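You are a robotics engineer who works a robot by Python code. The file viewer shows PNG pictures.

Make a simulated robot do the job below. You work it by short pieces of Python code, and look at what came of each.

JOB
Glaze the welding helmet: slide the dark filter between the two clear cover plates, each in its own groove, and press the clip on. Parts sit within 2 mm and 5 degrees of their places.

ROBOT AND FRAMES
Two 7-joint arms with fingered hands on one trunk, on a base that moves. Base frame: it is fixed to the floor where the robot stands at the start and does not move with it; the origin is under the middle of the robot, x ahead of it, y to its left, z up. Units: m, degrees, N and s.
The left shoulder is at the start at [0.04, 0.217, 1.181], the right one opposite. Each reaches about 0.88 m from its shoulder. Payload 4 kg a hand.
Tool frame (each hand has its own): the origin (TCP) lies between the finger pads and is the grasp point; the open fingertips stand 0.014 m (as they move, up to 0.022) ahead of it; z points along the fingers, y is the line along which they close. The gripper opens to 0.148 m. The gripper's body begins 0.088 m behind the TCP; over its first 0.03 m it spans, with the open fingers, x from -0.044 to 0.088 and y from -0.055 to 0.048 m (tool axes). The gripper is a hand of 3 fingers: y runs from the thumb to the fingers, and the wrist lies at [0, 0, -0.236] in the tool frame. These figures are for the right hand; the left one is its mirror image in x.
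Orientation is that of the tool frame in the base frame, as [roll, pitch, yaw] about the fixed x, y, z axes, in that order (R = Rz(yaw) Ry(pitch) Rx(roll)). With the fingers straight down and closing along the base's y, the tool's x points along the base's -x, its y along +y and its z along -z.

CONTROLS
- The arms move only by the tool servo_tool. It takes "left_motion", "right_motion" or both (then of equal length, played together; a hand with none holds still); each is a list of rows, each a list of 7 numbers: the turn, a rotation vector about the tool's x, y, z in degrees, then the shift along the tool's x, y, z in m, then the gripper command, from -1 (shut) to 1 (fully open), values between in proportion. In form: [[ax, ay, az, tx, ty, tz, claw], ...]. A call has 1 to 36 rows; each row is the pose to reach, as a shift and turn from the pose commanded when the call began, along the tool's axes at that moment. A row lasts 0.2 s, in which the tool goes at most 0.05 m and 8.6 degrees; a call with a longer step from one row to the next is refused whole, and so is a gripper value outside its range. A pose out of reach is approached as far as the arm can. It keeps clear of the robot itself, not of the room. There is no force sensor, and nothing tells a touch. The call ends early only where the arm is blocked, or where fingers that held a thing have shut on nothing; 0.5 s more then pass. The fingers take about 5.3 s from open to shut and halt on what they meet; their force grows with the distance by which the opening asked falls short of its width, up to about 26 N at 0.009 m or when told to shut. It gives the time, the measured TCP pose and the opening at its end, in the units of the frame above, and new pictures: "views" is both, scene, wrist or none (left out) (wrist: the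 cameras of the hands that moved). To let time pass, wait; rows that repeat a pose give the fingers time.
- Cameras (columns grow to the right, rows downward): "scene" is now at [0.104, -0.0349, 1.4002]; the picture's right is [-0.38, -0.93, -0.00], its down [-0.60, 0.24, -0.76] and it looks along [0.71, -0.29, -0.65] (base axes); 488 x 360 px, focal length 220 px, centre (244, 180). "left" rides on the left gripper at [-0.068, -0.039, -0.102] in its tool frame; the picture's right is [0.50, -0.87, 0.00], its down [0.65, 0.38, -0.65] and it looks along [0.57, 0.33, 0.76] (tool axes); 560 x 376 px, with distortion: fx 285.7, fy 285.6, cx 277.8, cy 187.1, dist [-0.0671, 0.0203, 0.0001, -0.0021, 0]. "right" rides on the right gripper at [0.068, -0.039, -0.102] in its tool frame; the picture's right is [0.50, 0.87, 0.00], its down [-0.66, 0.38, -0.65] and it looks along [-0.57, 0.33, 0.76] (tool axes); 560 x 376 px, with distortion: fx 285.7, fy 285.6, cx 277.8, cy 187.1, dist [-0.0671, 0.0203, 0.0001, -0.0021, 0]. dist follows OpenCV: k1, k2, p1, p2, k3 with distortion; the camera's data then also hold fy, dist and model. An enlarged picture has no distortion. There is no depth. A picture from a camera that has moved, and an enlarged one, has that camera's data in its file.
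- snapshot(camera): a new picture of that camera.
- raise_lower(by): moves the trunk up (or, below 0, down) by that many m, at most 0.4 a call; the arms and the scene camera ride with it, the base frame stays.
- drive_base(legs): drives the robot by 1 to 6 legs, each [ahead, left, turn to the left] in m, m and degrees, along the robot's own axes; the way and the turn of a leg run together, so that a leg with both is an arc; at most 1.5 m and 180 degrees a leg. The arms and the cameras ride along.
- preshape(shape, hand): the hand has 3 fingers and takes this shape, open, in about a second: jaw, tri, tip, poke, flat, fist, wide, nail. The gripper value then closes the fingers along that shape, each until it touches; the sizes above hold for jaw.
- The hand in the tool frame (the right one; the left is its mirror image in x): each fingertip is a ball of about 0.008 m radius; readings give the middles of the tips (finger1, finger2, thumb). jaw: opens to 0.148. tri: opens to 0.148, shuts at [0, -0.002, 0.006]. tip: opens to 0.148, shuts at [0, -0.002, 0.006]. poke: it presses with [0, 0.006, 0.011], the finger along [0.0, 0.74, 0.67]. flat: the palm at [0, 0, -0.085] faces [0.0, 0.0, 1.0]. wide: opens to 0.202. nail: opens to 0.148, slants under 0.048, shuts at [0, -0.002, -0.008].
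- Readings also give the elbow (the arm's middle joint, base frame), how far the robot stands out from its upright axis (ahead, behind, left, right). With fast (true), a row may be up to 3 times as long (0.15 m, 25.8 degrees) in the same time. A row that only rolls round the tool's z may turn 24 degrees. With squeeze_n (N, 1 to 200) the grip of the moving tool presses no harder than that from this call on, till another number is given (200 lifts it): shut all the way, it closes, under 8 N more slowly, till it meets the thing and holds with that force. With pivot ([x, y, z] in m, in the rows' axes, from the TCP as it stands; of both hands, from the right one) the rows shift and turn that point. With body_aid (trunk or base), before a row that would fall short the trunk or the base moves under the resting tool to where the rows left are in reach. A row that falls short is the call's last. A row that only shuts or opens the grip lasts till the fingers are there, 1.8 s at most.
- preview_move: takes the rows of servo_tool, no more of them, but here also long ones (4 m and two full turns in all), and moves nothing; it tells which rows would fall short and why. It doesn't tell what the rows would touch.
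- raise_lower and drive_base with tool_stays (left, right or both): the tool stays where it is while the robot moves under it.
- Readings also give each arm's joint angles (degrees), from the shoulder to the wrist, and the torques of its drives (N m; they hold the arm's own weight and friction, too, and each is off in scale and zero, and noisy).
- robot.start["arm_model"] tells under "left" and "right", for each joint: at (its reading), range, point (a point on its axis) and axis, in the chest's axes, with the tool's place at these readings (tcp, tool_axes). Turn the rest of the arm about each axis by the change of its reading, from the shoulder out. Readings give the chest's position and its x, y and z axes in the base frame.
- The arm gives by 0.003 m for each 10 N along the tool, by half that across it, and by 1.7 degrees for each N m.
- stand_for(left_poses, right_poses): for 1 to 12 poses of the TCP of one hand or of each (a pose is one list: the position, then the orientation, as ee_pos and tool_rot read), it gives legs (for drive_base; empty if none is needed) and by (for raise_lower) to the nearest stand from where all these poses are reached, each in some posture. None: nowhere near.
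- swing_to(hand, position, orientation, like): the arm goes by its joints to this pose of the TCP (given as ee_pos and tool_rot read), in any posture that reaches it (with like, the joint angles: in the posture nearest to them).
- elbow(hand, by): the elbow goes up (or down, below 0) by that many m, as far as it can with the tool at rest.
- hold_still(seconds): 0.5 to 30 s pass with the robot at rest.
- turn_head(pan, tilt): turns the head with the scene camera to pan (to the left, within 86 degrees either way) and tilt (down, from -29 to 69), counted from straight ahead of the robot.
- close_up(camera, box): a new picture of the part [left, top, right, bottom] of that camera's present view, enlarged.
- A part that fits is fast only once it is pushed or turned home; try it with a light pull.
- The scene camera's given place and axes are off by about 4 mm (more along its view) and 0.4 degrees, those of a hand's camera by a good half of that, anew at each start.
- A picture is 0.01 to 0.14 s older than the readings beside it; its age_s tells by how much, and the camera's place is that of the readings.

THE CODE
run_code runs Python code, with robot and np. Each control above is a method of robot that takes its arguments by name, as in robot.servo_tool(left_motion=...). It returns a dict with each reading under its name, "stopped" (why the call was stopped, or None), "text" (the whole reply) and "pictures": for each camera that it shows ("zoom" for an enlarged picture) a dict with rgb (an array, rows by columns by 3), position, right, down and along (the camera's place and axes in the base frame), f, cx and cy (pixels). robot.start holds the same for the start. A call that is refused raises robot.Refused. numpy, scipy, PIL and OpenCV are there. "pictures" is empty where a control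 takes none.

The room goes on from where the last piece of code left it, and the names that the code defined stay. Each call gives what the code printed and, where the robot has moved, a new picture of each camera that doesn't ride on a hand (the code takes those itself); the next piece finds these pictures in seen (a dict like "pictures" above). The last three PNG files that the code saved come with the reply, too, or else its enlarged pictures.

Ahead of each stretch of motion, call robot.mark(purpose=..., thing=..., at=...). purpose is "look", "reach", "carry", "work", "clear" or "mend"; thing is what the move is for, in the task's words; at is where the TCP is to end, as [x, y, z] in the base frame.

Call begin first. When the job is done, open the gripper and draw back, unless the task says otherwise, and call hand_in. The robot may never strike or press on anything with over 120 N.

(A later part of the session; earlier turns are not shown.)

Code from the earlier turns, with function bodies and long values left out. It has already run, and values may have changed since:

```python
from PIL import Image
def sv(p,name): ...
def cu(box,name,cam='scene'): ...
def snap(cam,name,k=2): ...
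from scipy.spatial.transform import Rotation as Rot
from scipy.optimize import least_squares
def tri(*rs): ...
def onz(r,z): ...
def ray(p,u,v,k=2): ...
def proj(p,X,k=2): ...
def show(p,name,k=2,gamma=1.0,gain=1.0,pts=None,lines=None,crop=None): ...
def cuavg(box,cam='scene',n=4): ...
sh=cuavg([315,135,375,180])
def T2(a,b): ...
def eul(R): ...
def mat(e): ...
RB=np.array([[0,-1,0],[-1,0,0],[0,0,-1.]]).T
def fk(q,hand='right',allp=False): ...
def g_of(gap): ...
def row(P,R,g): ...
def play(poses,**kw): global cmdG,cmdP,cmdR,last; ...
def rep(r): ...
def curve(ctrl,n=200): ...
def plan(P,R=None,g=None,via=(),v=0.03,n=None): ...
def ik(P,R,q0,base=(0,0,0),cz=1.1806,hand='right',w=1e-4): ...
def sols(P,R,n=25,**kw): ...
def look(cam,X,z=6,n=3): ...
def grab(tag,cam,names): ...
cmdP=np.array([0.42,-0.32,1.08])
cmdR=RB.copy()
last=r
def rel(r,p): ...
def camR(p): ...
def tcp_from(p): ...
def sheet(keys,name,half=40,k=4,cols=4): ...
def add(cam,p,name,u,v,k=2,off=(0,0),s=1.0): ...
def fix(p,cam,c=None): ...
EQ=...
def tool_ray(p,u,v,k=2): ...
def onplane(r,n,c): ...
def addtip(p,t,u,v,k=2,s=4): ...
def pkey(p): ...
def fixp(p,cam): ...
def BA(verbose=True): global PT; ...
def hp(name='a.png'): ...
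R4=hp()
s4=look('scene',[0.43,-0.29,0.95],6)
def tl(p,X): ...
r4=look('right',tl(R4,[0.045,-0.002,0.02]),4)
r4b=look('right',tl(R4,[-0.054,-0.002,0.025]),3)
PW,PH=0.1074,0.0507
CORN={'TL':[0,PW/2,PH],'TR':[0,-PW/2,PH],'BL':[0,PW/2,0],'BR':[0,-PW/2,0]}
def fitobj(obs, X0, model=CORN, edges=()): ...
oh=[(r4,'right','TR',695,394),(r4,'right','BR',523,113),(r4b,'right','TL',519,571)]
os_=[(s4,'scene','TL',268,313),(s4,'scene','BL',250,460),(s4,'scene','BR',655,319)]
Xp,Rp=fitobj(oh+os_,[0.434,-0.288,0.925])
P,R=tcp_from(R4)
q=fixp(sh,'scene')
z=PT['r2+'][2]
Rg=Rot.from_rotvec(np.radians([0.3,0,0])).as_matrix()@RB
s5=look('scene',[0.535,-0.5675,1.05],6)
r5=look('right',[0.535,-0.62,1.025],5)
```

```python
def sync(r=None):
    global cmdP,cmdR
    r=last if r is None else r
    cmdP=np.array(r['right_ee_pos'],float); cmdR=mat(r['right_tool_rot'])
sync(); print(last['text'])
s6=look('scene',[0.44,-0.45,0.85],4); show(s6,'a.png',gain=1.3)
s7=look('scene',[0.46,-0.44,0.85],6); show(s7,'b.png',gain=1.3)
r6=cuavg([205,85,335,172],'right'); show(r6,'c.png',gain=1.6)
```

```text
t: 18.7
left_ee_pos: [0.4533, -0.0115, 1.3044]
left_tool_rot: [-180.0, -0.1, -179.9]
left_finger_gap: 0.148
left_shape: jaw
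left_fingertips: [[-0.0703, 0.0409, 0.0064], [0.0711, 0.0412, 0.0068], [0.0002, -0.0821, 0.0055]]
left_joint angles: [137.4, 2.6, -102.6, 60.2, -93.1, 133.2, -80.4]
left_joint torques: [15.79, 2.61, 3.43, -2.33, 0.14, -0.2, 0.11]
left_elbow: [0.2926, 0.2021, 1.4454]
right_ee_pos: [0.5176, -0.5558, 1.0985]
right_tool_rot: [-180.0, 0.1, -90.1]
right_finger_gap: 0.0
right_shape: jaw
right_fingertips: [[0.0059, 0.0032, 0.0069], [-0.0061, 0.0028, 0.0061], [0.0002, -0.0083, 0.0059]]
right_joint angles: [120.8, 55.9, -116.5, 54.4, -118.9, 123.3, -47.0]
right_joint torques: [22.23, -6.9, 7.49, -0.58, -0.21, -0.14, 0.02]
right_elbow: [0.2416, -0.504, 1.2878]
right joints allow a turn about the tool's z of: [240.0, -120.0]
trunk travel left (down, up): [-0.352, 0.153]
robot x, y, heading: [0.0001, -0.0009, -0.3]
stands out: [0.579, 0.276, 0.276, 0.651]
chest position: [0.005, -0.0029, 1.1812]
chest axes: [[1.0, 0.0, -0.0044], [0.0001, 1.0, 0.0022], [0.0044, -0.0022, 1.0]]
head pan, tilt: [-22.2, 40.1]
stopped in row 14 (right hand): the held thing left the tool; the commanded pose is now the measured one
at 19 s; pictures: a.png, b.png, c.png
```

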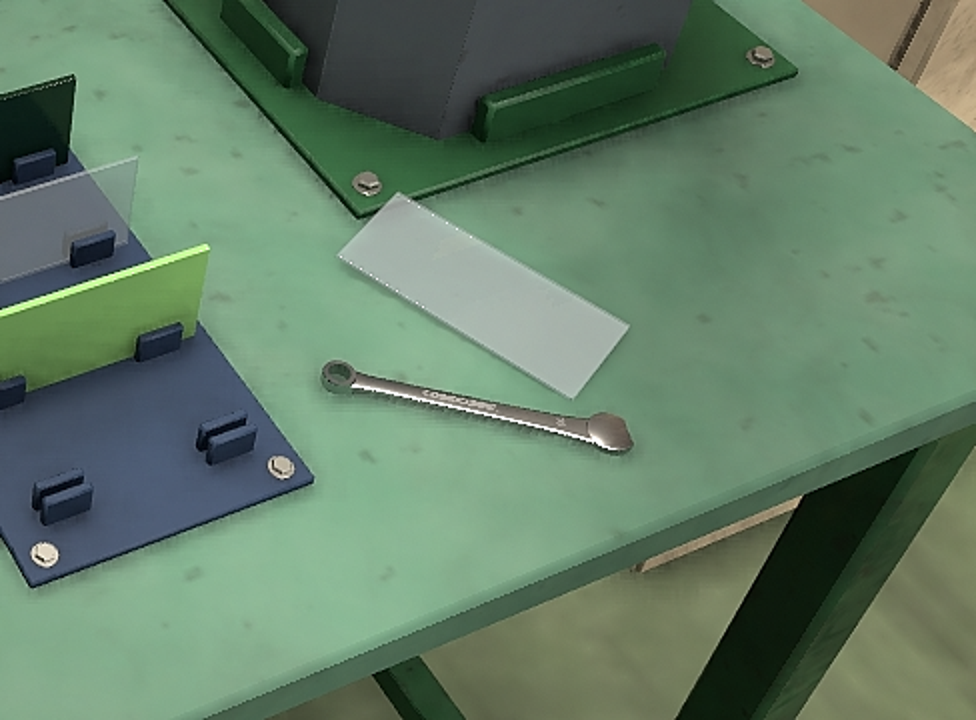

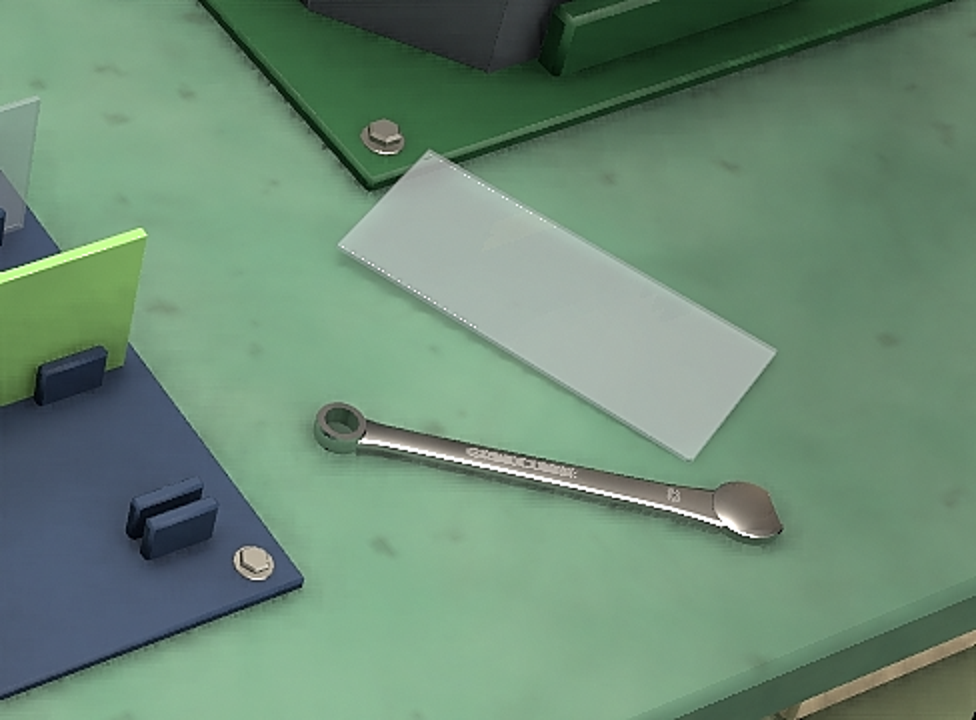

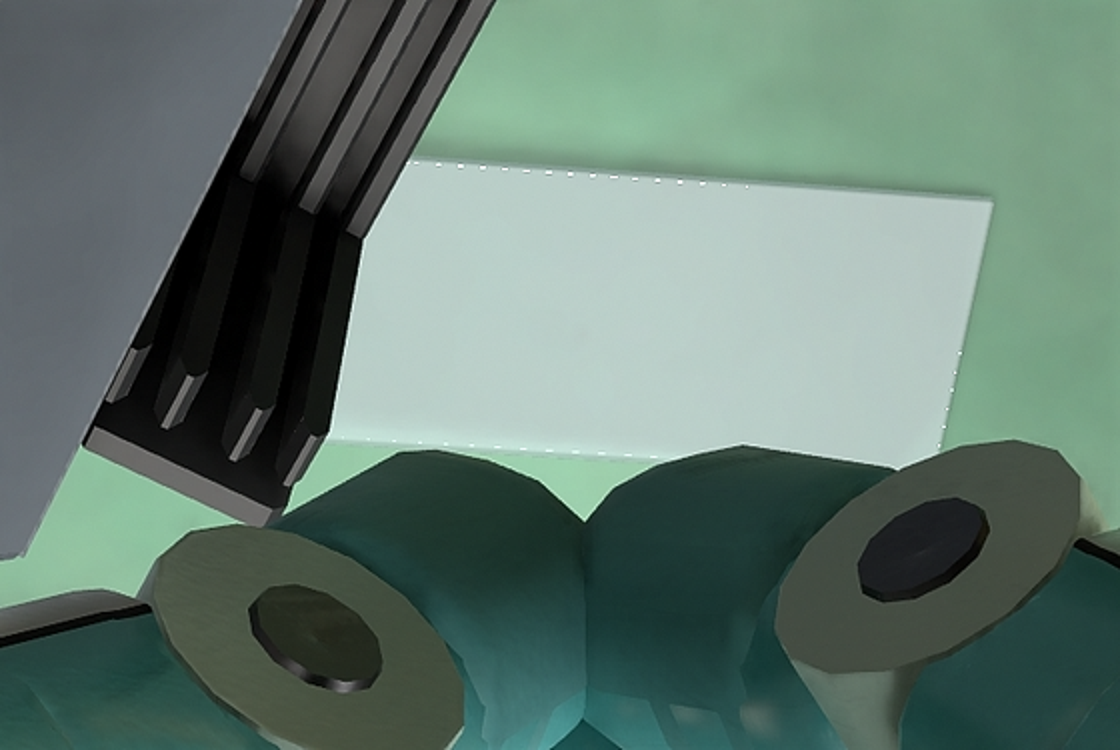

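```python
r7=look('right',[0.534,-0.516,1.018],6); show(r7,'a.png',k=4,gain=2.5,crop=(700,350,1500,1050))
r8=look('right',PT['crest'],6); show(r8,'b.png',gain=1.6)
q=fixp(s7,'scene'); ZT=0.8485
for nme,uv in {'A':(430,151),'B':(339,245),'C':(693,459),'D':(776,351),'wr ring':(341,418),'wr end':(782,528),'wr end top':(752,482),'edge':(975,577),'edge2':(560,718),'basecorner':(370,190),'baseedge':(900,22),'rackcorner':(303,585)}.items(): print(nme,onz(ray(q,*uv),ZT),onz(ray(q,*uv),ZT+0.005))
print(tri(ray(q,776,351),ray(fixp(r6,'right'),993,201)))
```

```text
A [ 0.5248 -0.4693  0.8485] [ 0.5209 -0.4654  0.8535]
B [ 0.5031 -0.4227  0.8485] [ 0.4994 -0.4191  0.8535]
C [ 0.4027 -0.4637  0.8485] [ 0.4    -0.4598  0.8535]
D [ 0.4239 -0.5095  0.8485] [ 0.421  -0.5052  0.8535]
wr ring [ 0.4498 -0.3868  0.8485] [ 0.4466 -0.3836  0.8535]
wr end [ 0.3761 -0.4697  0.8485] [ 0.3736 -0.4658  0.8535]
wr end top [ 0.3908 -0.4728  0.8485] [ 0.3881 -0.4688  0.8535]
edge [ 0.3455 -0.5038  0.8485] [ 0.3432 -0.4995  0.8535]
edge2 [ 0.352  -0.3819  0.8485] [ 0.3497 -0.3787  0.8535]
basecorner [ 0.5181 -0.4436  0.8485] [ 0.5143 -0.4399  0.8535]
baseedge [ 0.516  -0.6384  0.8485] [ 0.5122 -0.6328  0.8535]
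rackcorner [ 0.4082 -0.3471  0.8485] [ 0.4054 -0.3442  0.8535]
(array([ 0.4227, -0.509 ,  0.8496]), [0.0007, 0.0007])
at 19 s; pictures: a.png, b.png
```

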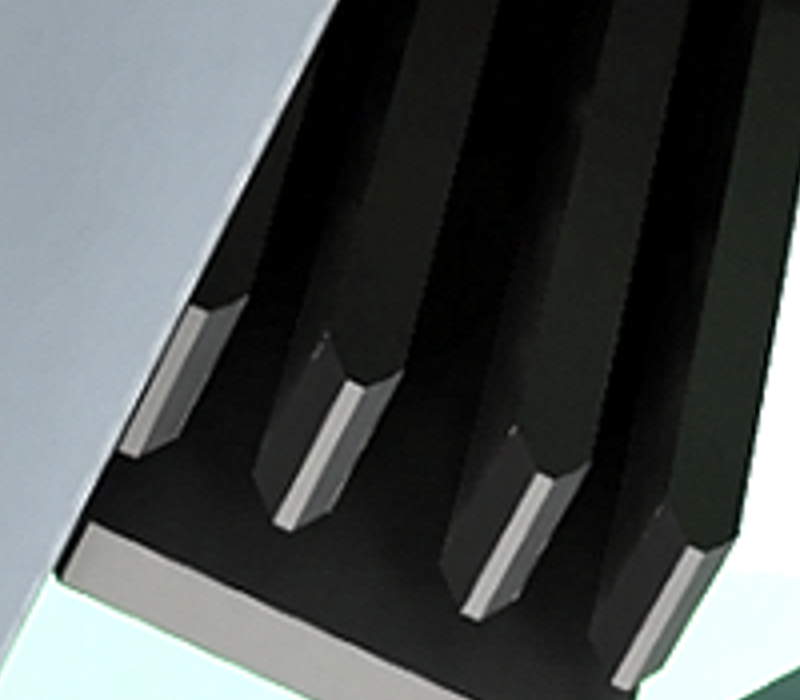

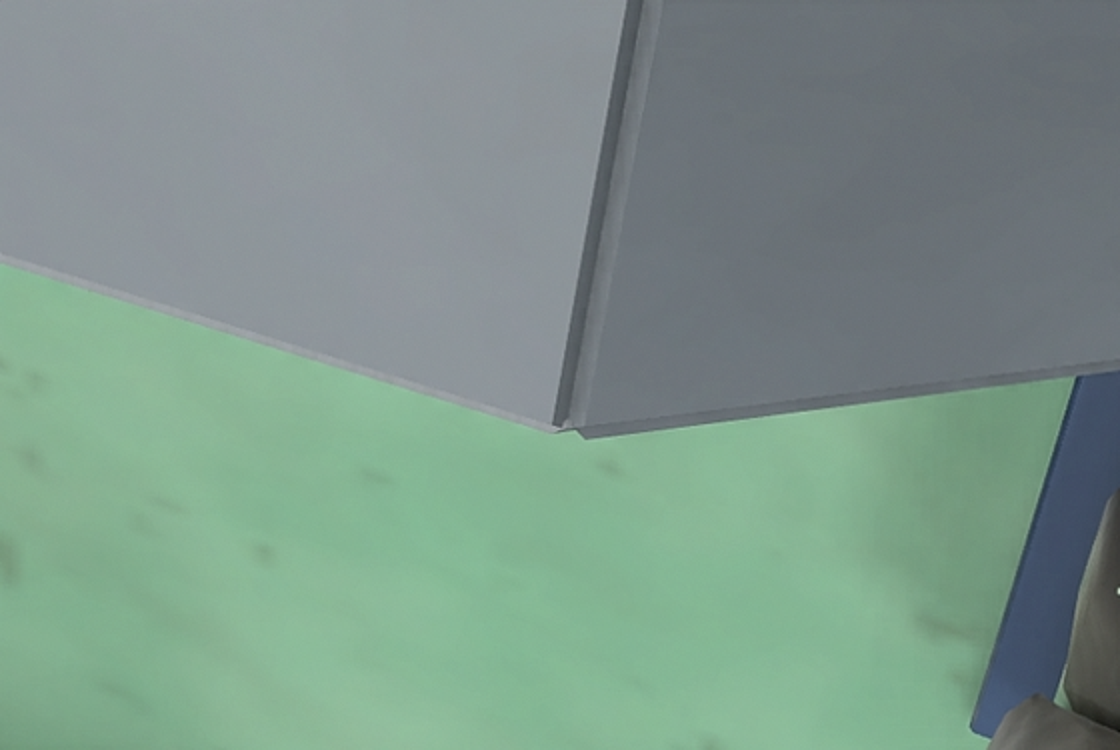

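```python
for k,a in {'r1-':(192,303),'r1+':(118,451),'r2-':(347,379),'r2+':(273,525),'r3-':(536,471),'r3+':(461,615),'r4-':(686,544),'r4+':(611,685),'wallback_in':(90,521),'wallback_out':(62,579)}.items(): add('right',r7,k,*a,k=4,off=(700,350))
add('right',r8,'crest',572,430,s=3); add('right',r6,'brow',24,555,s=2); add('right',r6,'fD',993,201); add('scene',s7,'fD',776,351)
add('scene',s7,'hbolt',385,129); add('scene',s7,'boltR',255,559); add('scene',s5,'brow',231,436); add('scene',s5,'crest',198,122);add('scene',s6,'hbolt2',764,52)
BA(['p2TL','p2TR','p2BL','dTL','dTR','dBL','brow','crest','r1+','r1-','r2+','r3+','r4+','r4b+','wallback_in','wallback_out','fD'])
q=fixp(r7,'right'); z=PT['r2+'][2]
print([onz(ray(q,a+700,b+350,4),z) for a,b in [(347,379),(366,387)]])
print([onplane(ray(q,a+700,b+350,4),[0,1,0],PT['r2-'][1]) for a,b in [(249,294),(326,332),(403,369),(514,427),(591,462),(661,505),(737,536)]])
```

```text
scene [-0.748   5.8365  0.0126 -0.0515  0.1885  0.3266 -0.0082] [1.2869 1.4083 1.3856 0.1058 0.1114 0.0829 0.0963]
right [ 1.3537 -0.3674 -1.6925  0.1287  0.1732 -0.0157 -0.0558] [0.3896 0.331  0.8391 0.072  0.0921 0.0881 0.0948]
[(1.4146, [0.47, 0.0, -0.04, -0.0, 0.04, -0.01]), (1.1796, [-0.46, -0.02, -0.57, -0.01, -0.0, -0.01]), (1.041, [-0.23, 0.63, 0.36, 0.0, -0.01, 0.0]), (1.0767, [1.06, -0.46, -0.43, 0.02, 0.03, 0.02]), (1.2004, [-0.33, -0.5, 0.08, 0.01, -0.04, 0.0])]
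rms 0.535442693992396 []
brow [ 0.5425 -0.5016  1.0288] [0.6 0.7 0.8]
crest [ 0.5924 -0.5119  1.0927] [0.6 0.7 0.8]
dBL [ 0.5952 -0.2344  0.8525] [0.7 0.7 0.9]
dTL [ 0.5966 -0.2346  0.9029] [0.7 0.7 0.8]
dTR [ 0.5964 -0.3419  0.9029] [0.7 0.7 0.8]
fD [ 0.4232 -0.5095  0.8497] [0.7 0.7 1. ]
p2BL [ 0.5419 -0.2344  0.8525] [0.6 0.7 0.9]
p2TL [ 0.5419 -0.2345  0.9029] [0.6 0.7 0.8]
p2TR [ 0.5418 -0.3416  0.9029] [0.6 0.7 0.8]
r1+ [ 0.5413 -0.5129  1.019 ] [0.6 0.7 0.8]
r1- [ 0.5413 -0.5186  1.0188] [0.6 0.7 0.8]
r2+ [ 0.5363 -0.5129  1.019 ] [0.6 0.7 0.8]
r3+ [ 0.53   -0.5128  1.0191] [0.6 0.7 0.8]
r4+ [ 0.5249 -0.5129  1.0191] [0.6 0.7 0.8]
r4b+ [ 0.523  -0.5129  0.9779] [0.7 0.7 0.9]
wallback_in [ 0.5412 -0.51    1.0189] [0.6 0.7 0.8]
wallback_out [ 0.5413 -0.5076  1.0188] [0.6 0.7 0.8]
[array([ 0.5363, -0.5187,  1.019 ]), array([ 0.5357, -0.5187,  1.019 ])]
[array([ 0.5398, -0.5186,  1.017 ]), array([ 0.5373, -0.5186,  1.017 ]), array([ 0.5348, -0.5186,  1.017 ]), array([ 0.531 , -0.5186,  1.0172]), array([ 0.5284, -0.5186,  1.0171]), array([ 0.526 , -0.5186,  1.0176]), array([ 0.5234, -0.5186,  1.0173])]
at 19 s; pictures: none, as the robot has not moved
```

```python
GX=[0.53855,0.5329,0.5272]; GY=-0.5673; GZ=1.019
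dip=onplane(tool_ray(R4,473,315),[1,0,0],0.0095); pip=onplane(tool_ray(R4,321,349),[1,0,0],0.012); print(dip,pip)
sl=PT['crest']-PT['brow']; nrm=np.array([-sl[2],0,sl[0]]); nrm/=np.linalg.norm(nrm)
def zmin(x,R=RB):
    out=[]
    for c,rad in [([0,-0.0095,0.005],0.0085),(dip,0.0087),(pip,0.0098)]:
        d=R@np.array(c); out.append(PT['brow'][2]+(rad-nrm[0]*(x+d[0]-PT['brow'][0]))/nrm[2]-d[2])
    return np.array(out)
for g in GX: print(g,zmin(g-0.002))
robot.mark(purpose='reach',thing='clear cover plate',at=[0.540,-0.2885,0.898])
r=play(plan([0.5395,-0.2885,0.935],RB,g_of(0.036),via=[[0.48,-0.45,1.10],[0.535,-0.29,1.04]],n=14))
R6=hp()
r9=look('right',PT['p2TR'],4); show(r9,'b.png',gain=1.3); r10=look('right',PT['p2TL'],4); show(r10,'c.png',gain=1.3)
```

```text
[ 0.0095 -0.0211 -0.0158] [ 0.012 -0.042 -0.042]
0.53855 [1.0522 1.0465 1.0489]
0.5329 [1.0449 1.0392 1.0417]
0.5272 [1.0376 1.0319 1.0344]
t 22.0 stopped None pos [0.5392, -0.2868, 0.9355] rot [-179.9, 0.0, -90.1] gap 0.0373
  err mm [-0.3  1.7  0.5] tips [[0.0231, 0.0125, 0.0057], [-0.0235, 0.0137, 0.0061], [0.0004, -0.0258, 0.0056]]
  q [94.7, 45.9, -98.8, 90.7, -118.5, 101.7, 13.0] tau [24.66, -0.45, 9.54, 0.26, -0.16, -0.13, 0.03] elbow [0.3152, -0.4584, 1.2017] chest [0.0051, -0.0025, 1.1801]
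camTCP [ 0.5381 -0.2868  0.9353] [179.94   0.1  -90.21] d [-1.3596  1.7273  0.264 ]
at 22 s; pictures: scene, a.png, b.png, c.png
```

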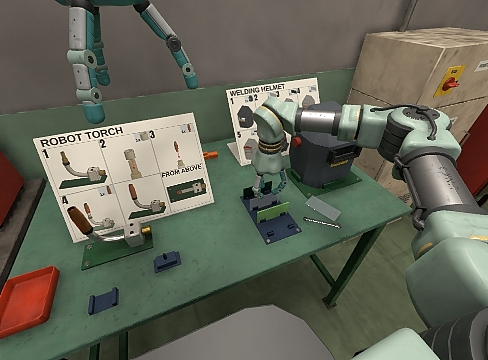

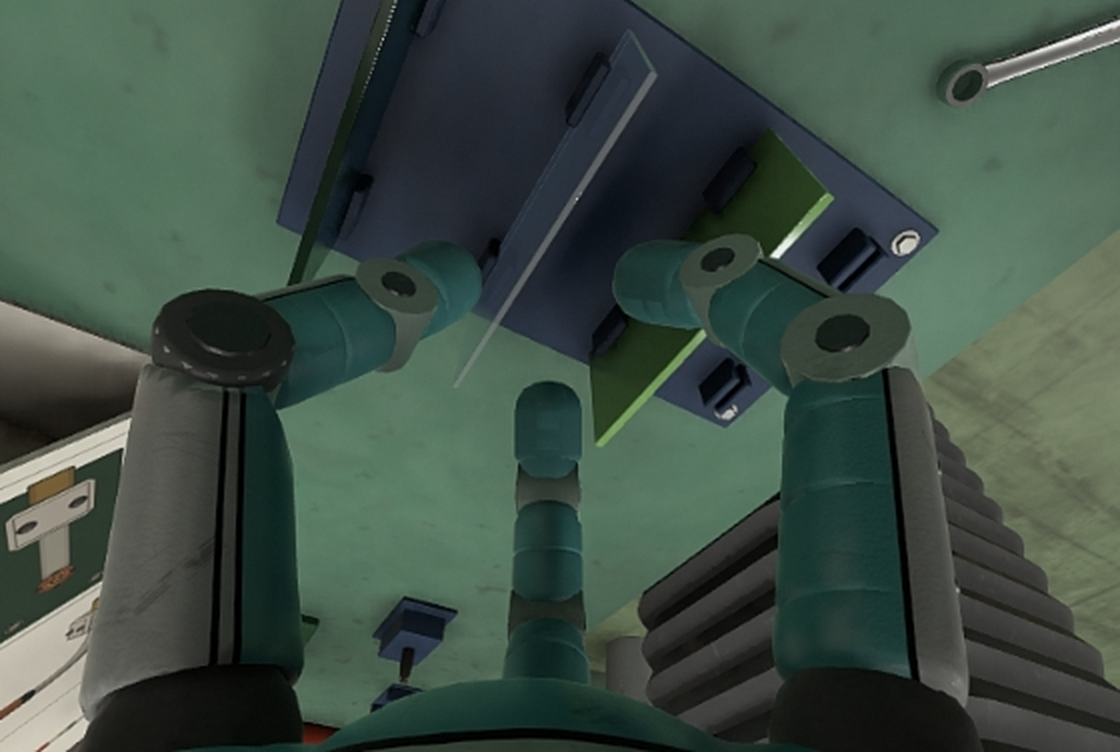

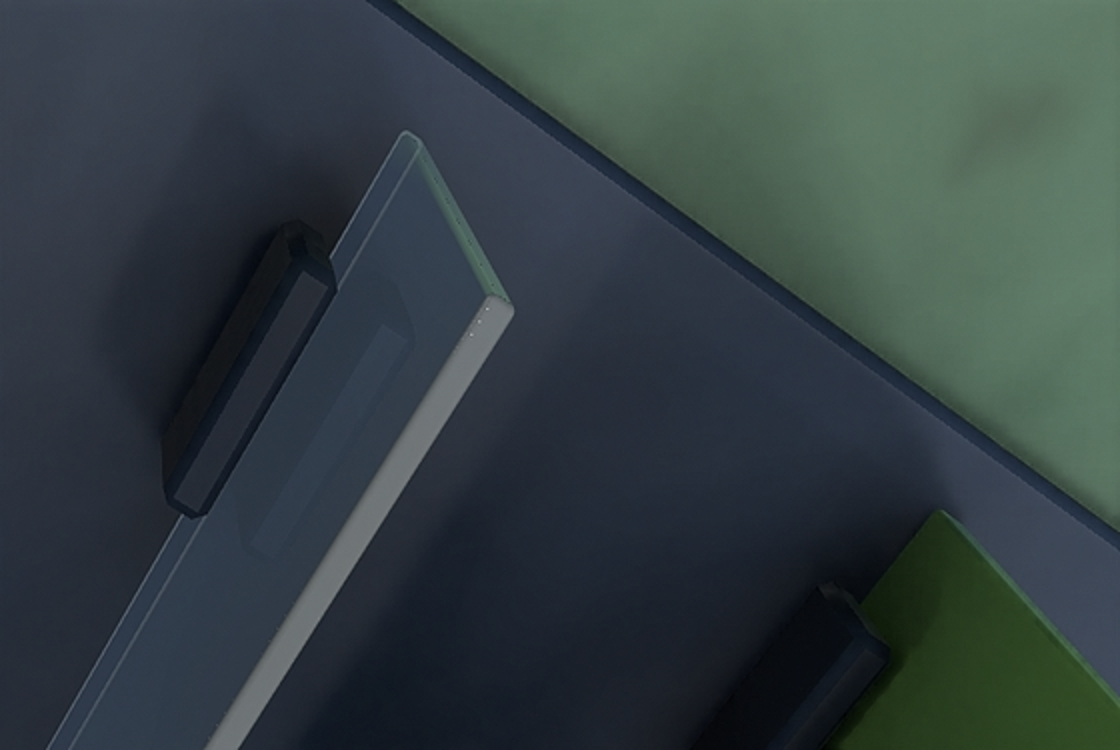

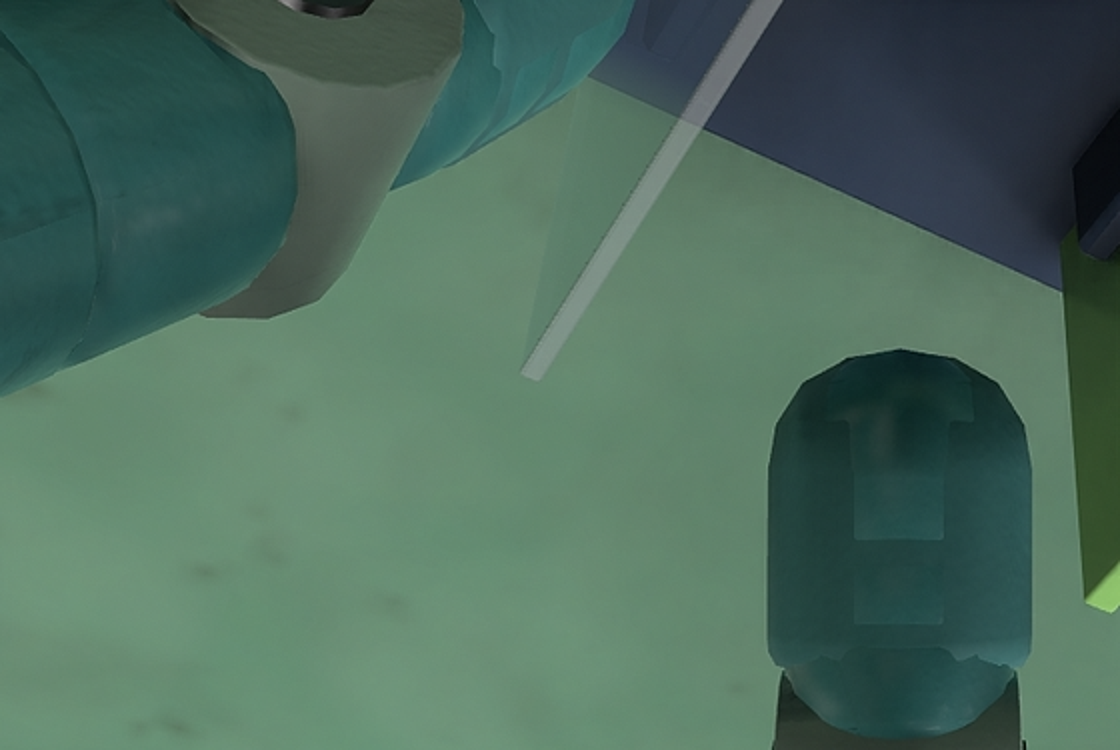

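```python
Xp,Rp=fitobj([(r9,'right','TR',503,299),(r9,'right','BR',411,134),(r10,'right','TL',530,378)],[0.542,-0.288,0.852])
P,R=tcp_from(R6); top=Xp+Rp@[0,0,PH]; print('top',top,R.T@(top-P))
tgt=cmdP+(top-(P+R@[0,-0.0017,-0.0058])); print(tgt)
ps=plan(tgt,g=g_of(0.028),n=6); ps+=[(ps[-1][0],RB,-1.0)]
r=play(ps,squeeze_n=12)
R7=hp('a.png')
BOX=[210,15,360,250]
h0=cuavg(BOX,'right')
robot.mark(purpose='carry',thing='clear cover plate',at=[0.5365,-0.5673,1.055])
r=play(plan(cmdP+[0,0,0.068],n=9))
R8=hp('b.png'); h1=cuavg(BOX,'right')
def side(ps,name,gain=1.4,k=2,crop=(150,0,410,376)):
    ims=[Image.fromarray(np.clip(np.asarray(p['rgb'])*gain,0,255).astype(np.uint8)).crop(crop) for p in ps]
    w,h=ims[0].size; out=Image.new('RGB',(w*len(ims),h))
    for i,im in enumerate(ims): out.paste(im,(w*i,0))
    out.resize((out.width*k,out.height*k),Image.BICUBIC).save(name)
side([h0,h1],'c.png')
```

```text
obj [ 0.5429 -0.288   0.852 ] rot deg [-0.028  -0.0485 -0.2333] sd [0.1535 0.1432 0.2482] [0.1832 0.1979 0.1033] res [0. 0. 0.] []
top [ 0.5428 -0.288   0.9027] [ 0.0012 -0.0047  0.0326]
[ 0.5425 -0.2897  0.8966]
t 25.5 stopped None pos [0.5421, -0.2894, 0.8991] rot [-179.9, 0.2, -90.1] gap 0.0003
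  err mm [-0.3768  0.2716  2.4794] tips [[0.0063, 0.005, 0.0043], [-0.0058, 0.0058, 0.005], [-0.0004, -0.0081, 0.0061]]
  q [90.3, 45.5, -98.7, 89.4, -119.6, 97.5, 14.3] tau [25.52, 0.33, 8.99, 0.5, 0.14, 0.19, -0.03] elbow [0.317, -0.4588, 1.1781] chest [0.0053, -0.0026, 1.1801]
camTCP [ 0.5404 -0.2888  0.8982] [-179.97    0.2   -90.14] d [-2.0699  0.9142  1.595 ]
t 27.7 stopped None pos [0.5423, -0.2889, 0.9646] rot [180.0, 0.2, -90.1] gap 0.0009
  err mm [-0.1768  0.7716 -0.0206] tips [[0.006, 0.0037, 0.0053], [-0.0059, 0.0042, 0.005], [-0.0004, -0.0081, 0.0061]]
  q [98.1, 45.6, -98.9, 89.7, -117.5, 104.9, 10.5] tau [26.22, -1.78, 9.1, -0.47, 0.02, 0.12, -0.06] elbow [0.3131, -0.4586, 1.2152] chest [0.0051, -0.0025, 1.1801]
camTCP [ 0.5412 -0.2893  0.9643] [179.89   0.11 -90.13] d [-1.3233  0.3593 -0.3116]
at 28 s; pictures: scene, a.png, b.png, c.png
```

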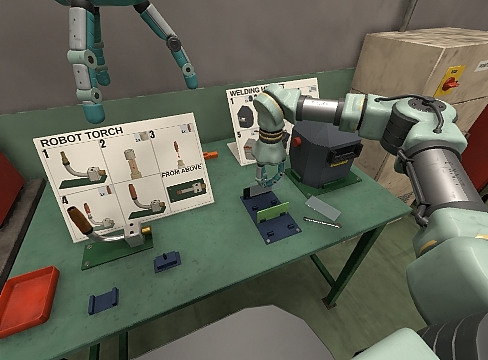

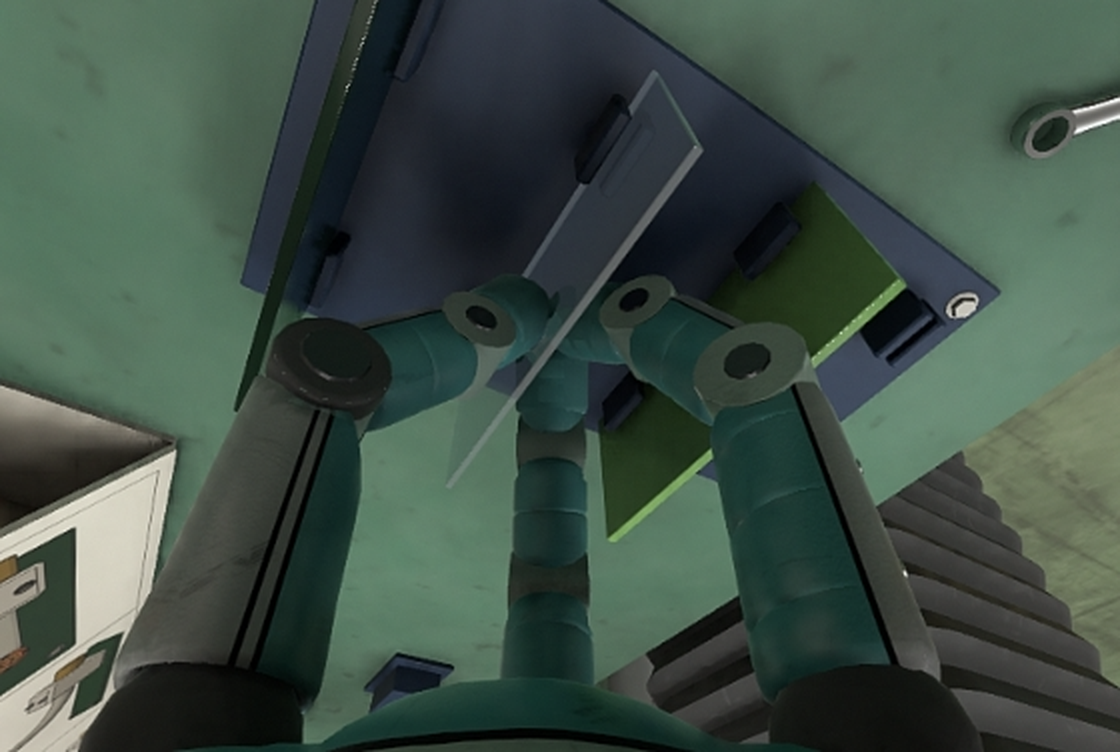

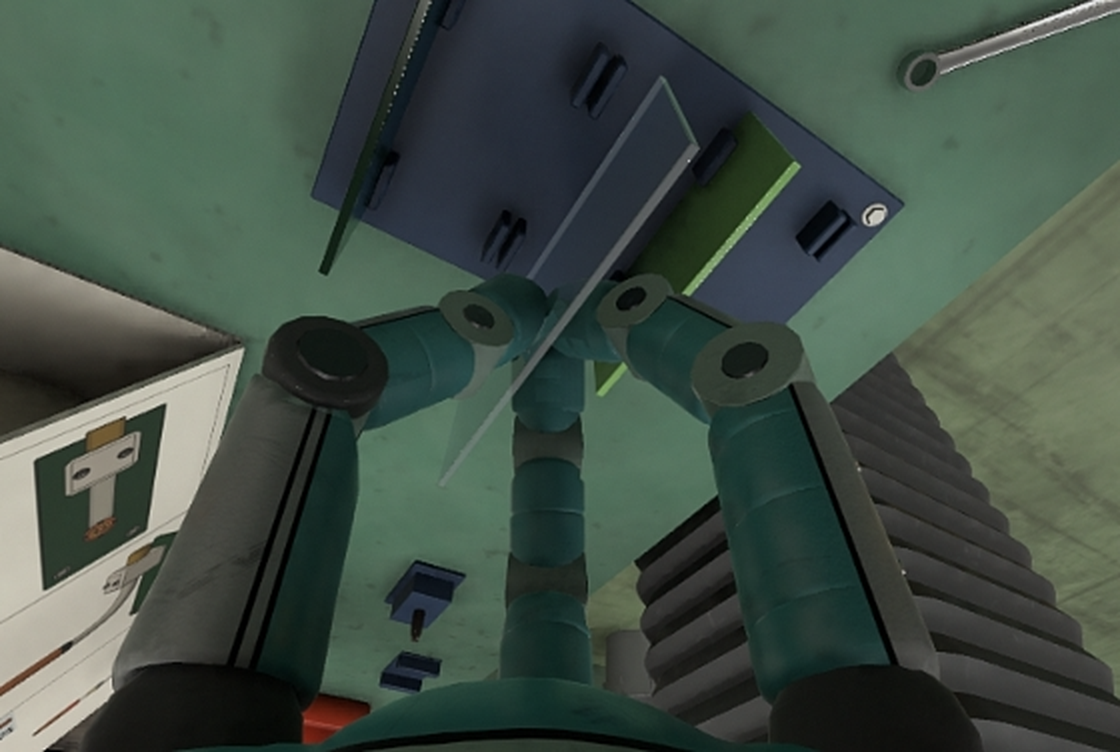

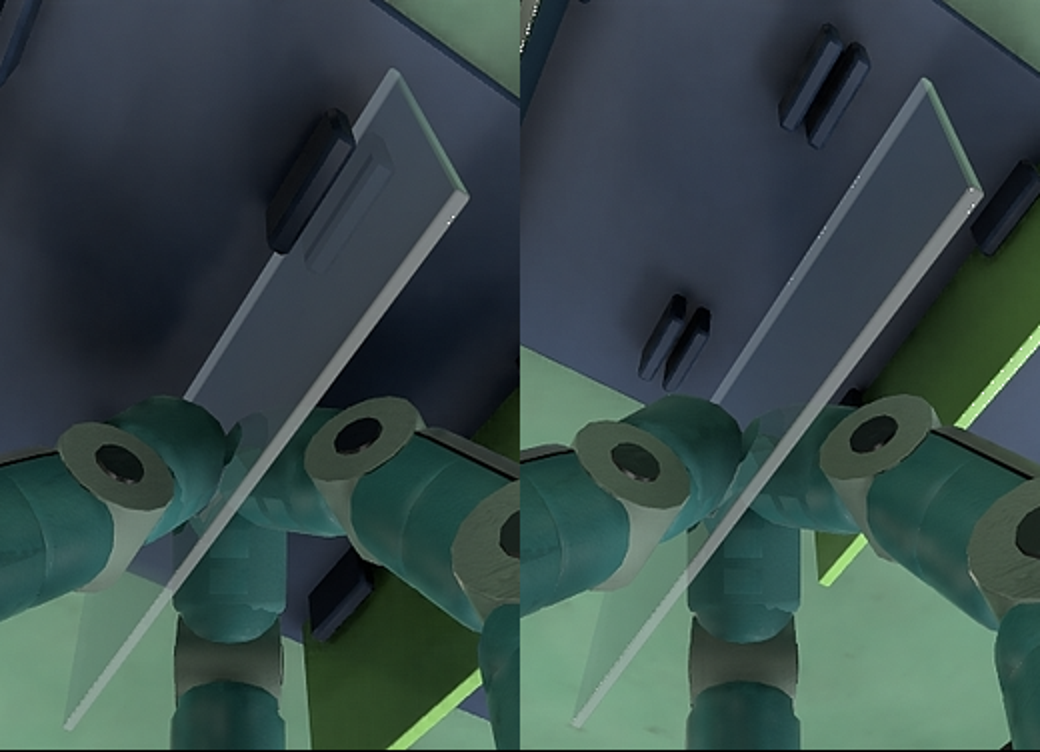

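```python
r=play(plan([0.522,-0.41,1.065],via=[[0.535,-0.32,1.03]],n=14))
h2=cuavg(BOX,'right'); side([h1,h2],'c.png')
```

```text
t 30.8 stopped None pos [0.5207, -0.4098, 1.0661] rot [180.0, 0.2, -90.1] gap 0.0007
  err mm [-1.3  0.2  1.1] tips [[0.006, 0.0037, 0.0053], [-0.0067, 0.0038, 0.0056], [0.0001, -0.0095, 0.0068]]
  q [114.1, 55.3, -105.8, 82.1, -117.0, 118.0, -14.0] tau [23.29, -4.73, 8.58, -0.93, -0.13, 0.06, -0.04] elbow [0.256, -0.4997, 1.2701] chest [0.0039, -0.0034, 1.1809]
at 31 s; pictures: scene, c.png
```

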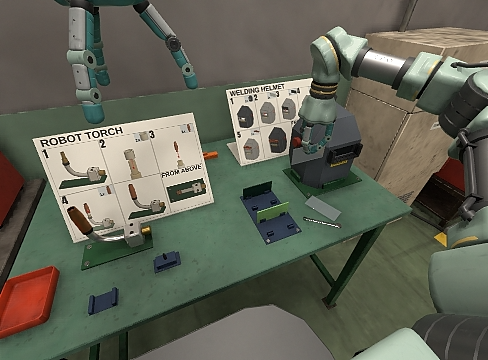

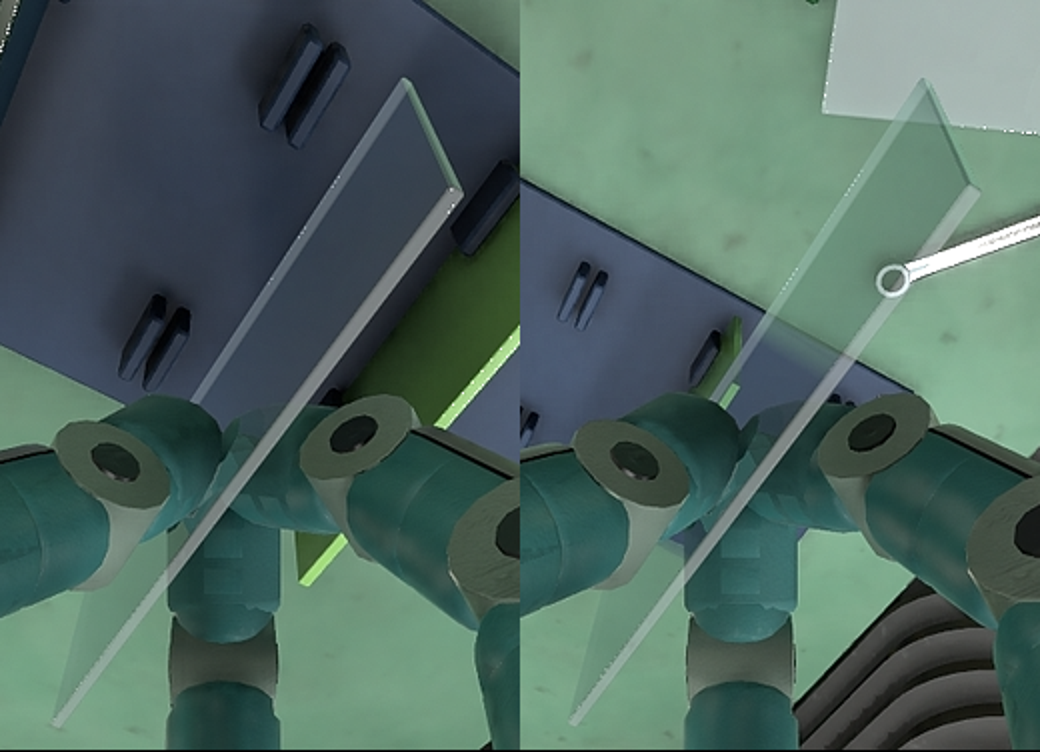

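```python
Xp,Rp=fitobj([(h2,'right','BR',705,80),(h2,'right','TR',755,187),(h2,'right','TL',352,724)],cmdP-[0,0,.046])
P,R=tcp_from(h2); Xt,Rt_=R.T@(Xp-P),R.T@Rp; print('in tool',Xt,R.T@(Xp+Rp@[0,0,PH]-P))
Rdes=Rot.from_rotvec(np.radians([0,-0.7,0])).as_matrix()
Rg=Rdes@Rp.T@cmdR; print(eul(Rg))
off=Rdes@Rp.T@(Xp-cmdP)
tgt=np.array([GX[0]-0.001,GY,GZ+0.012])-off; print(tgt,zmin(tgt[0],Rg))
r=play(plan(tgt,Rg,via=[[0.512,-0.44,1.09],[0.522,-0.56,1.095]],n=16))
R9=hp()
def views(gx,zc=None,gain=1.8):
    global sA,rA,rB
    sA=look('scene',[gx,GY,GZ+0.012],6); rA=look('right',[gx,GY-0.05,GZ+0.005],5); rB=look('right',[gx,GY+0.054,GZ+0.03],3)
    show(sA,'a.png',gain=gain); show(rA,'b.png',gain=gain); show(rB,'c.png',gain=gain)
views(GX[0])
```

```text
obj [ 0.5205 -0.4097  1.0186] rot deg [-0.0746  2.7928 -1.2147] sd [0.1558 0.1506 0.2238] [0.174  0.2027 0.1116] res [0. 0. 0.] []
in tool [-0.0003 -0.0001  0.046 ] [-0.0005 -0.0025 -0.0047]
[-176.5067659203348, 0.03008713558868587, -88.78355502438222]
[ 0.5362 -0.5676  1.0774] [1.0515 1.0438 1.043 ]
t 34.4 stopped None pos [0.5363, -0.567, 1.0778] rot [-176.5, 0.2, -88.9] gap 0.0007
  err mm [0.0645 0.6492 0.3548] tips [[0.006, 0.0037, 0.0053], [-0.0067, 0.0038, 0.0056], [0.0007, -0.0077, 0.0057]]
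  q [116.1, 56.5, -112.2, 52.2, -117.4, 116.7, -46.4] tau [21.9, -6.16, 7.39, -0.18, -0.06, -0.17, 0.02] elbow [0.2491, -0.5059, 1.2726] chest [0.004, -0.0038, 1.1809]
camTCP [ 0.5346 -0.567   1.0778] [-176.52    0.2   -88.92] d [-1.6429  0.6896  0.3148]
at 34 s; pictures: scene, a.png, b.png, c.png
```

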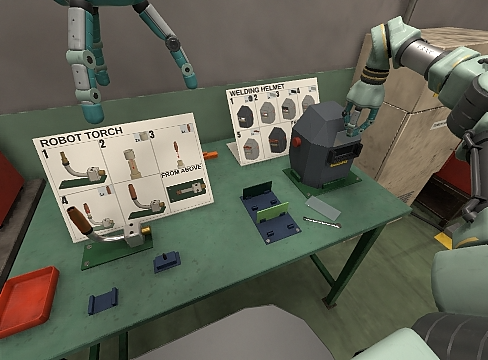

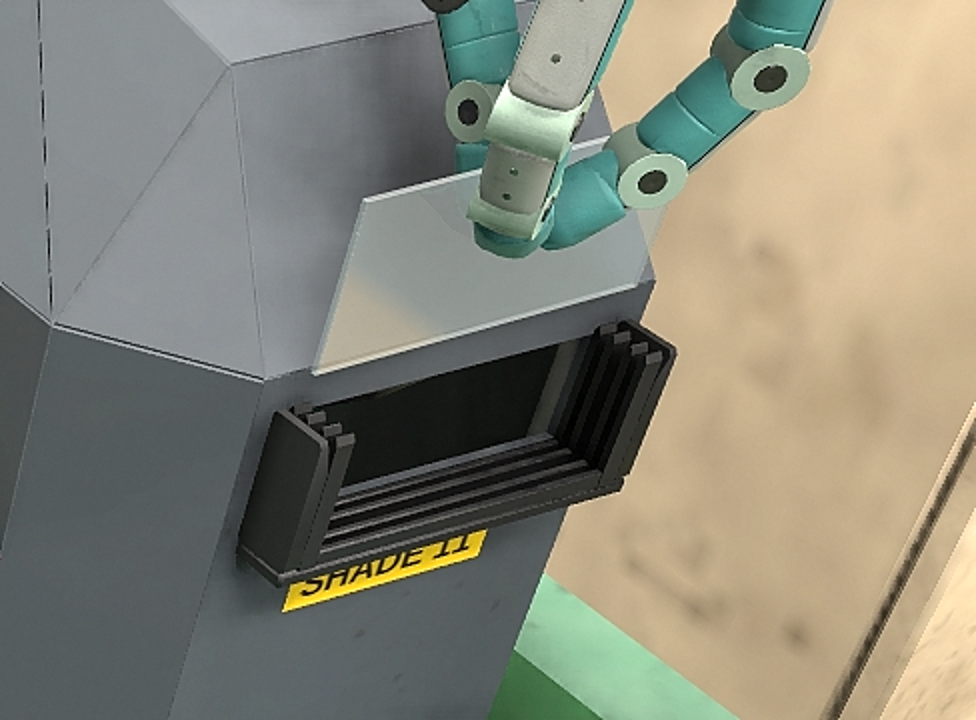

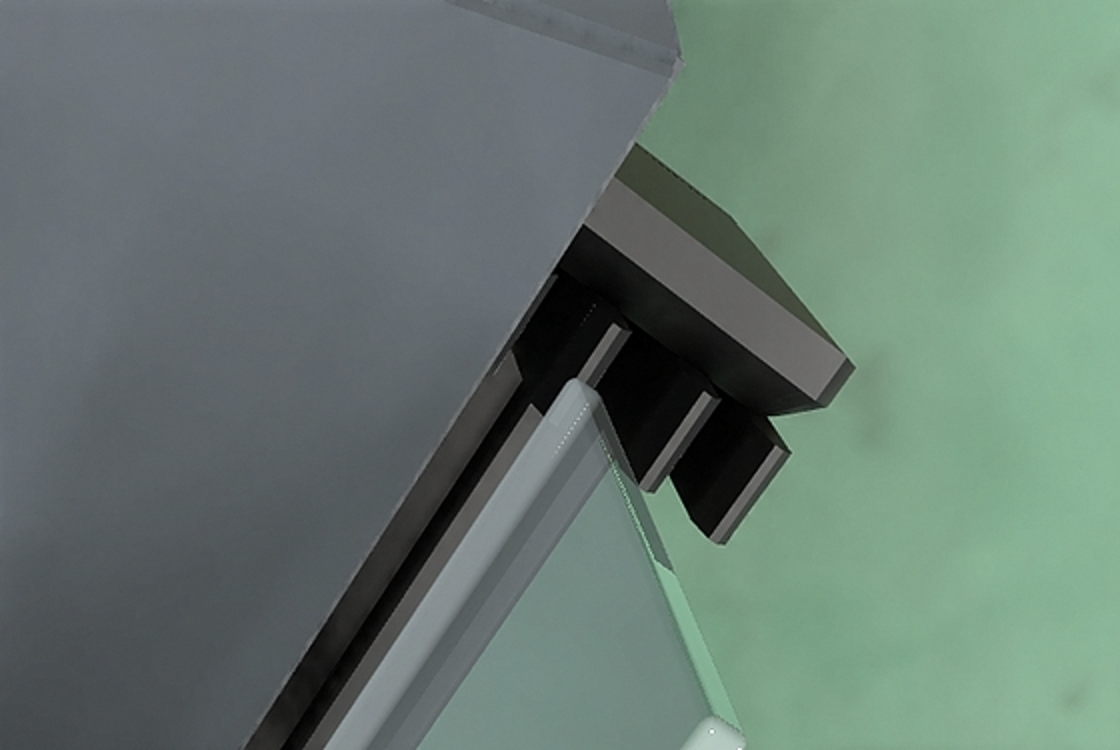

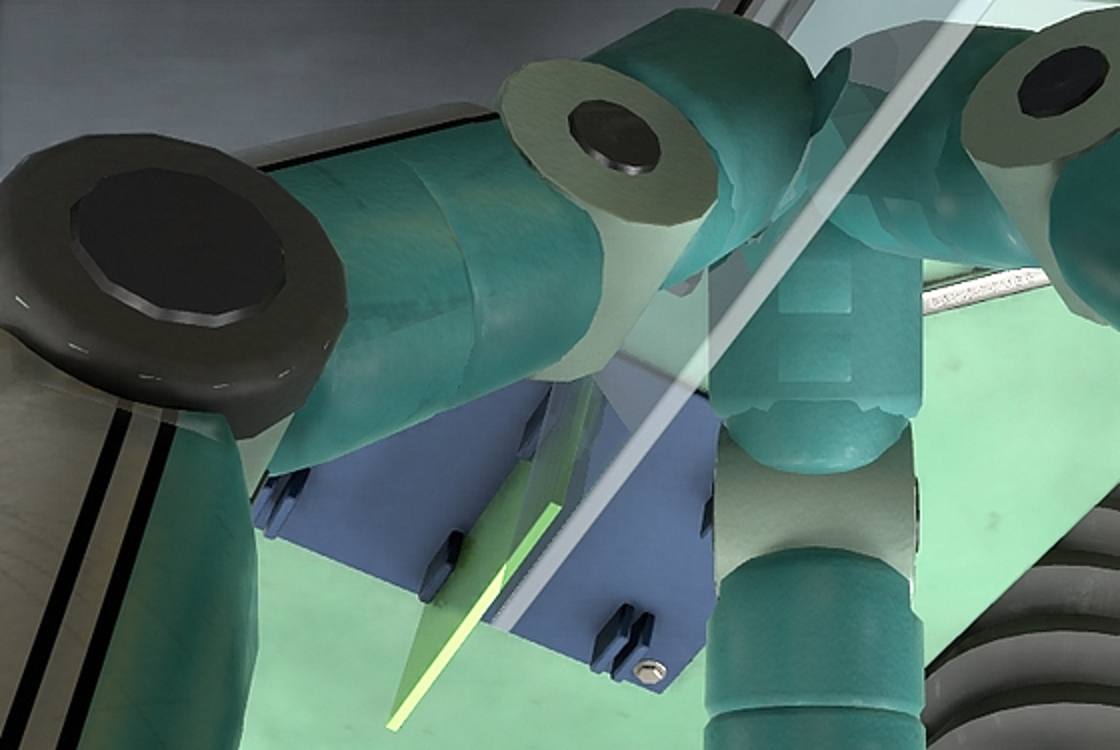

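```python
for k,a in {'Rr4+':(1171,233),'Rr4-':(1213,223),'Rr3+':(1130,207),'Rr3-':(1174,197),'Rr2-':(1127,169),'Rbrow':(1198,36)}.items(): add('scene',sh,k,*a,k=4,off=(300,100))
for k,a in {'Rr4+':(710,536),'Rr4-':(777,445),'Rr3+':(639,484),'Rr3-':(706,390),'Rr2-':(616,322),'Rbrow':(683,62)}.items(): add('right',rA,k,*a)
add('right',rB,'boltL',651,674); add('right',rB,'gTL',393,728); add('right',rB,'gTR',556,505)
add('scene',sA,'brow',264,380); add('scene',sA,'crest',231,66); add('scene',sA,'Rbrow',655,281)
EQ.append((2,['r1+','r2+','r3+','r4+','r2-','r3-','r4-','Rr4+','Rr4-','Rr3+','Rr3-','Rr2-']))
BA(['r2+','r3+','r4+','Rr2-','Rr3-','Rr4-','brow','Rbrow'])
Xp,Rp=fitobj([(rA,'right','BR',586,383),(rA,'right','TR',730,723),(rB,'right','TL',499,627),(sA,'scene','TL',362,200),(sA,'scene','BL',314,374),(sA,'scene','BR',635,286)],[.538,GY,1.031])
for n in ('BL','BR'): print(n,Xp+Rp@CORN[n])
```

```text
scene [-1.0225  5.65   -1.0995 -0.0307  0.2074  0.399  -0.0089] [1.1738 1.3519 1.3237 0.1019 0.0977 0.0751 0.0963]
right [ 1.3705 -0.6692 -1.9852  0.0379  0.1583 -0.0179 -0.1024] [0.367  0.3138 0.8403 0.0617 0.0816 0.0817 0.0976]
[(1.4146, [0.51, -0.23, -0.04, 0.02, 0.03, 0.01]), (1.1796, [-0.45, -0.14, -0.73, 0.01, -0.01, -0.0]), (1.041, [-0.29, 0.55, 0.4, 0.01, -0.02, 0.01]), (1.0767, [1.0, -0.54, -0.47, 0.03, 0.03, 0.01]), (1.2004, [0.08, -0.32, 0.2, 0.0, -0.02, -0.0]), (1.1817, [-0.53, 0.11, -0.11, -0.06, 0.01, -0.03])]
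rms 0.5351305710125954 []
Rbrow [ 0.5419 -0.6338  1.0291] [0.6 0.7 0.8]
Rr2- [ 0.5357 -0.6225  1.0195] [0.6 0.7 0.8]
Rr3- [ 0.5294 -0.6225  1.0195] [0.6 0.7 0.8]
Rr4- [ 0.5243 -0.6224  1.0195] [0.6 0.7 0.8]
brow [ 0.5422 -0.5019  1.0293] [0.5 0.6 0.8]
r2+ [ 0.5359 -0.5131  1.0195] [0.5 0.6 0.8]
r3+ [ 0.5296 -0.5131  1.0195] [0.5 0.6 0.8]
r4+ [ 0.5245 -0.5131  1.0195] [0.5 0.6 0.8]
obj [ 0.5377 -0.5669  1.0321] rot deg [-0.8586 -0.6605  0.0629] sd [0.123  0.096  0.1217] [0.1106 0.1733 0.0844] res [1.5 1.5 2.5 3.5 1.4 1.5] []
BL [ 0.5377 -0.5132  1.0313]
BR [ 0.5378 -0.6206  1.0329]
at 34 s; pictures: none, as the robot has not moved
```

```python
def setG():
    global GX,GY,GZ
    x2=(PT['r2+'][0]+PT['Rr2-'][0])/2; GX=[x2+0.00225,x2-0.0034,x2-0.0091]; GY=(PT['r3+'][1]+PT['Rr3-'][1])/2; GZ=PT['r3+'][2]; print(GX,GY,GZ)
setG()
def obj_to(Xp,Rp,Xd,rotdeg=(0,0,0)):
    D=Rot.from_rotvec(np.radians(rotdeg)).as_matrix()@Rp.T
    return np.array(Xd)-D@(Xp-cmdP),D@cmdR
Pn,Rn=obj_to(Xp,Rp,[GX[0],GY,GZ+0.002],(-0.2,-0.5,0)); print(Pn)
r=play(plan(Pn,Rn,n=4)); R10=hp(); views(GX[0])
```

```text
[np.float64(0.5380299834662817), np.float64(0.5323799834662818), np.float64(0.5266799834662818)] -0.5677997330683368 1.019485307930809
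[ 0.5367 -0.5691  1.0668]
t 36.2 stopped None pos [0.5368, -0.5686, 1.0661] rot [-177.0, 1.0, -88.9] gap 0.0007
  err mm [ 0.1349  0.4512 -0.6795] tips [[0.006, 0.0037, 0.0053], [-0.0067, 0.0038, 0.0056], [0.0007, -0.0077, 0.0057]]
  q [114.4, 56.7, -111.6, 51.4, -116.4, 115.7, -46.5] tau [22.71, -6.53, 6.7, -0.79, 0.1, 0.04, -0.04] elbow [0.2495, -0.5064, 1.2651] chest [0.0039, -0.0038, 1.1809]
camTCP [ 0.5357 -0.5678  1.0657] [-176.84    0.96  -88.89] d [-1.0139  1.2241 -1.0301]
at 36 s; pictures: scene, a.png, b.png, c.png
```

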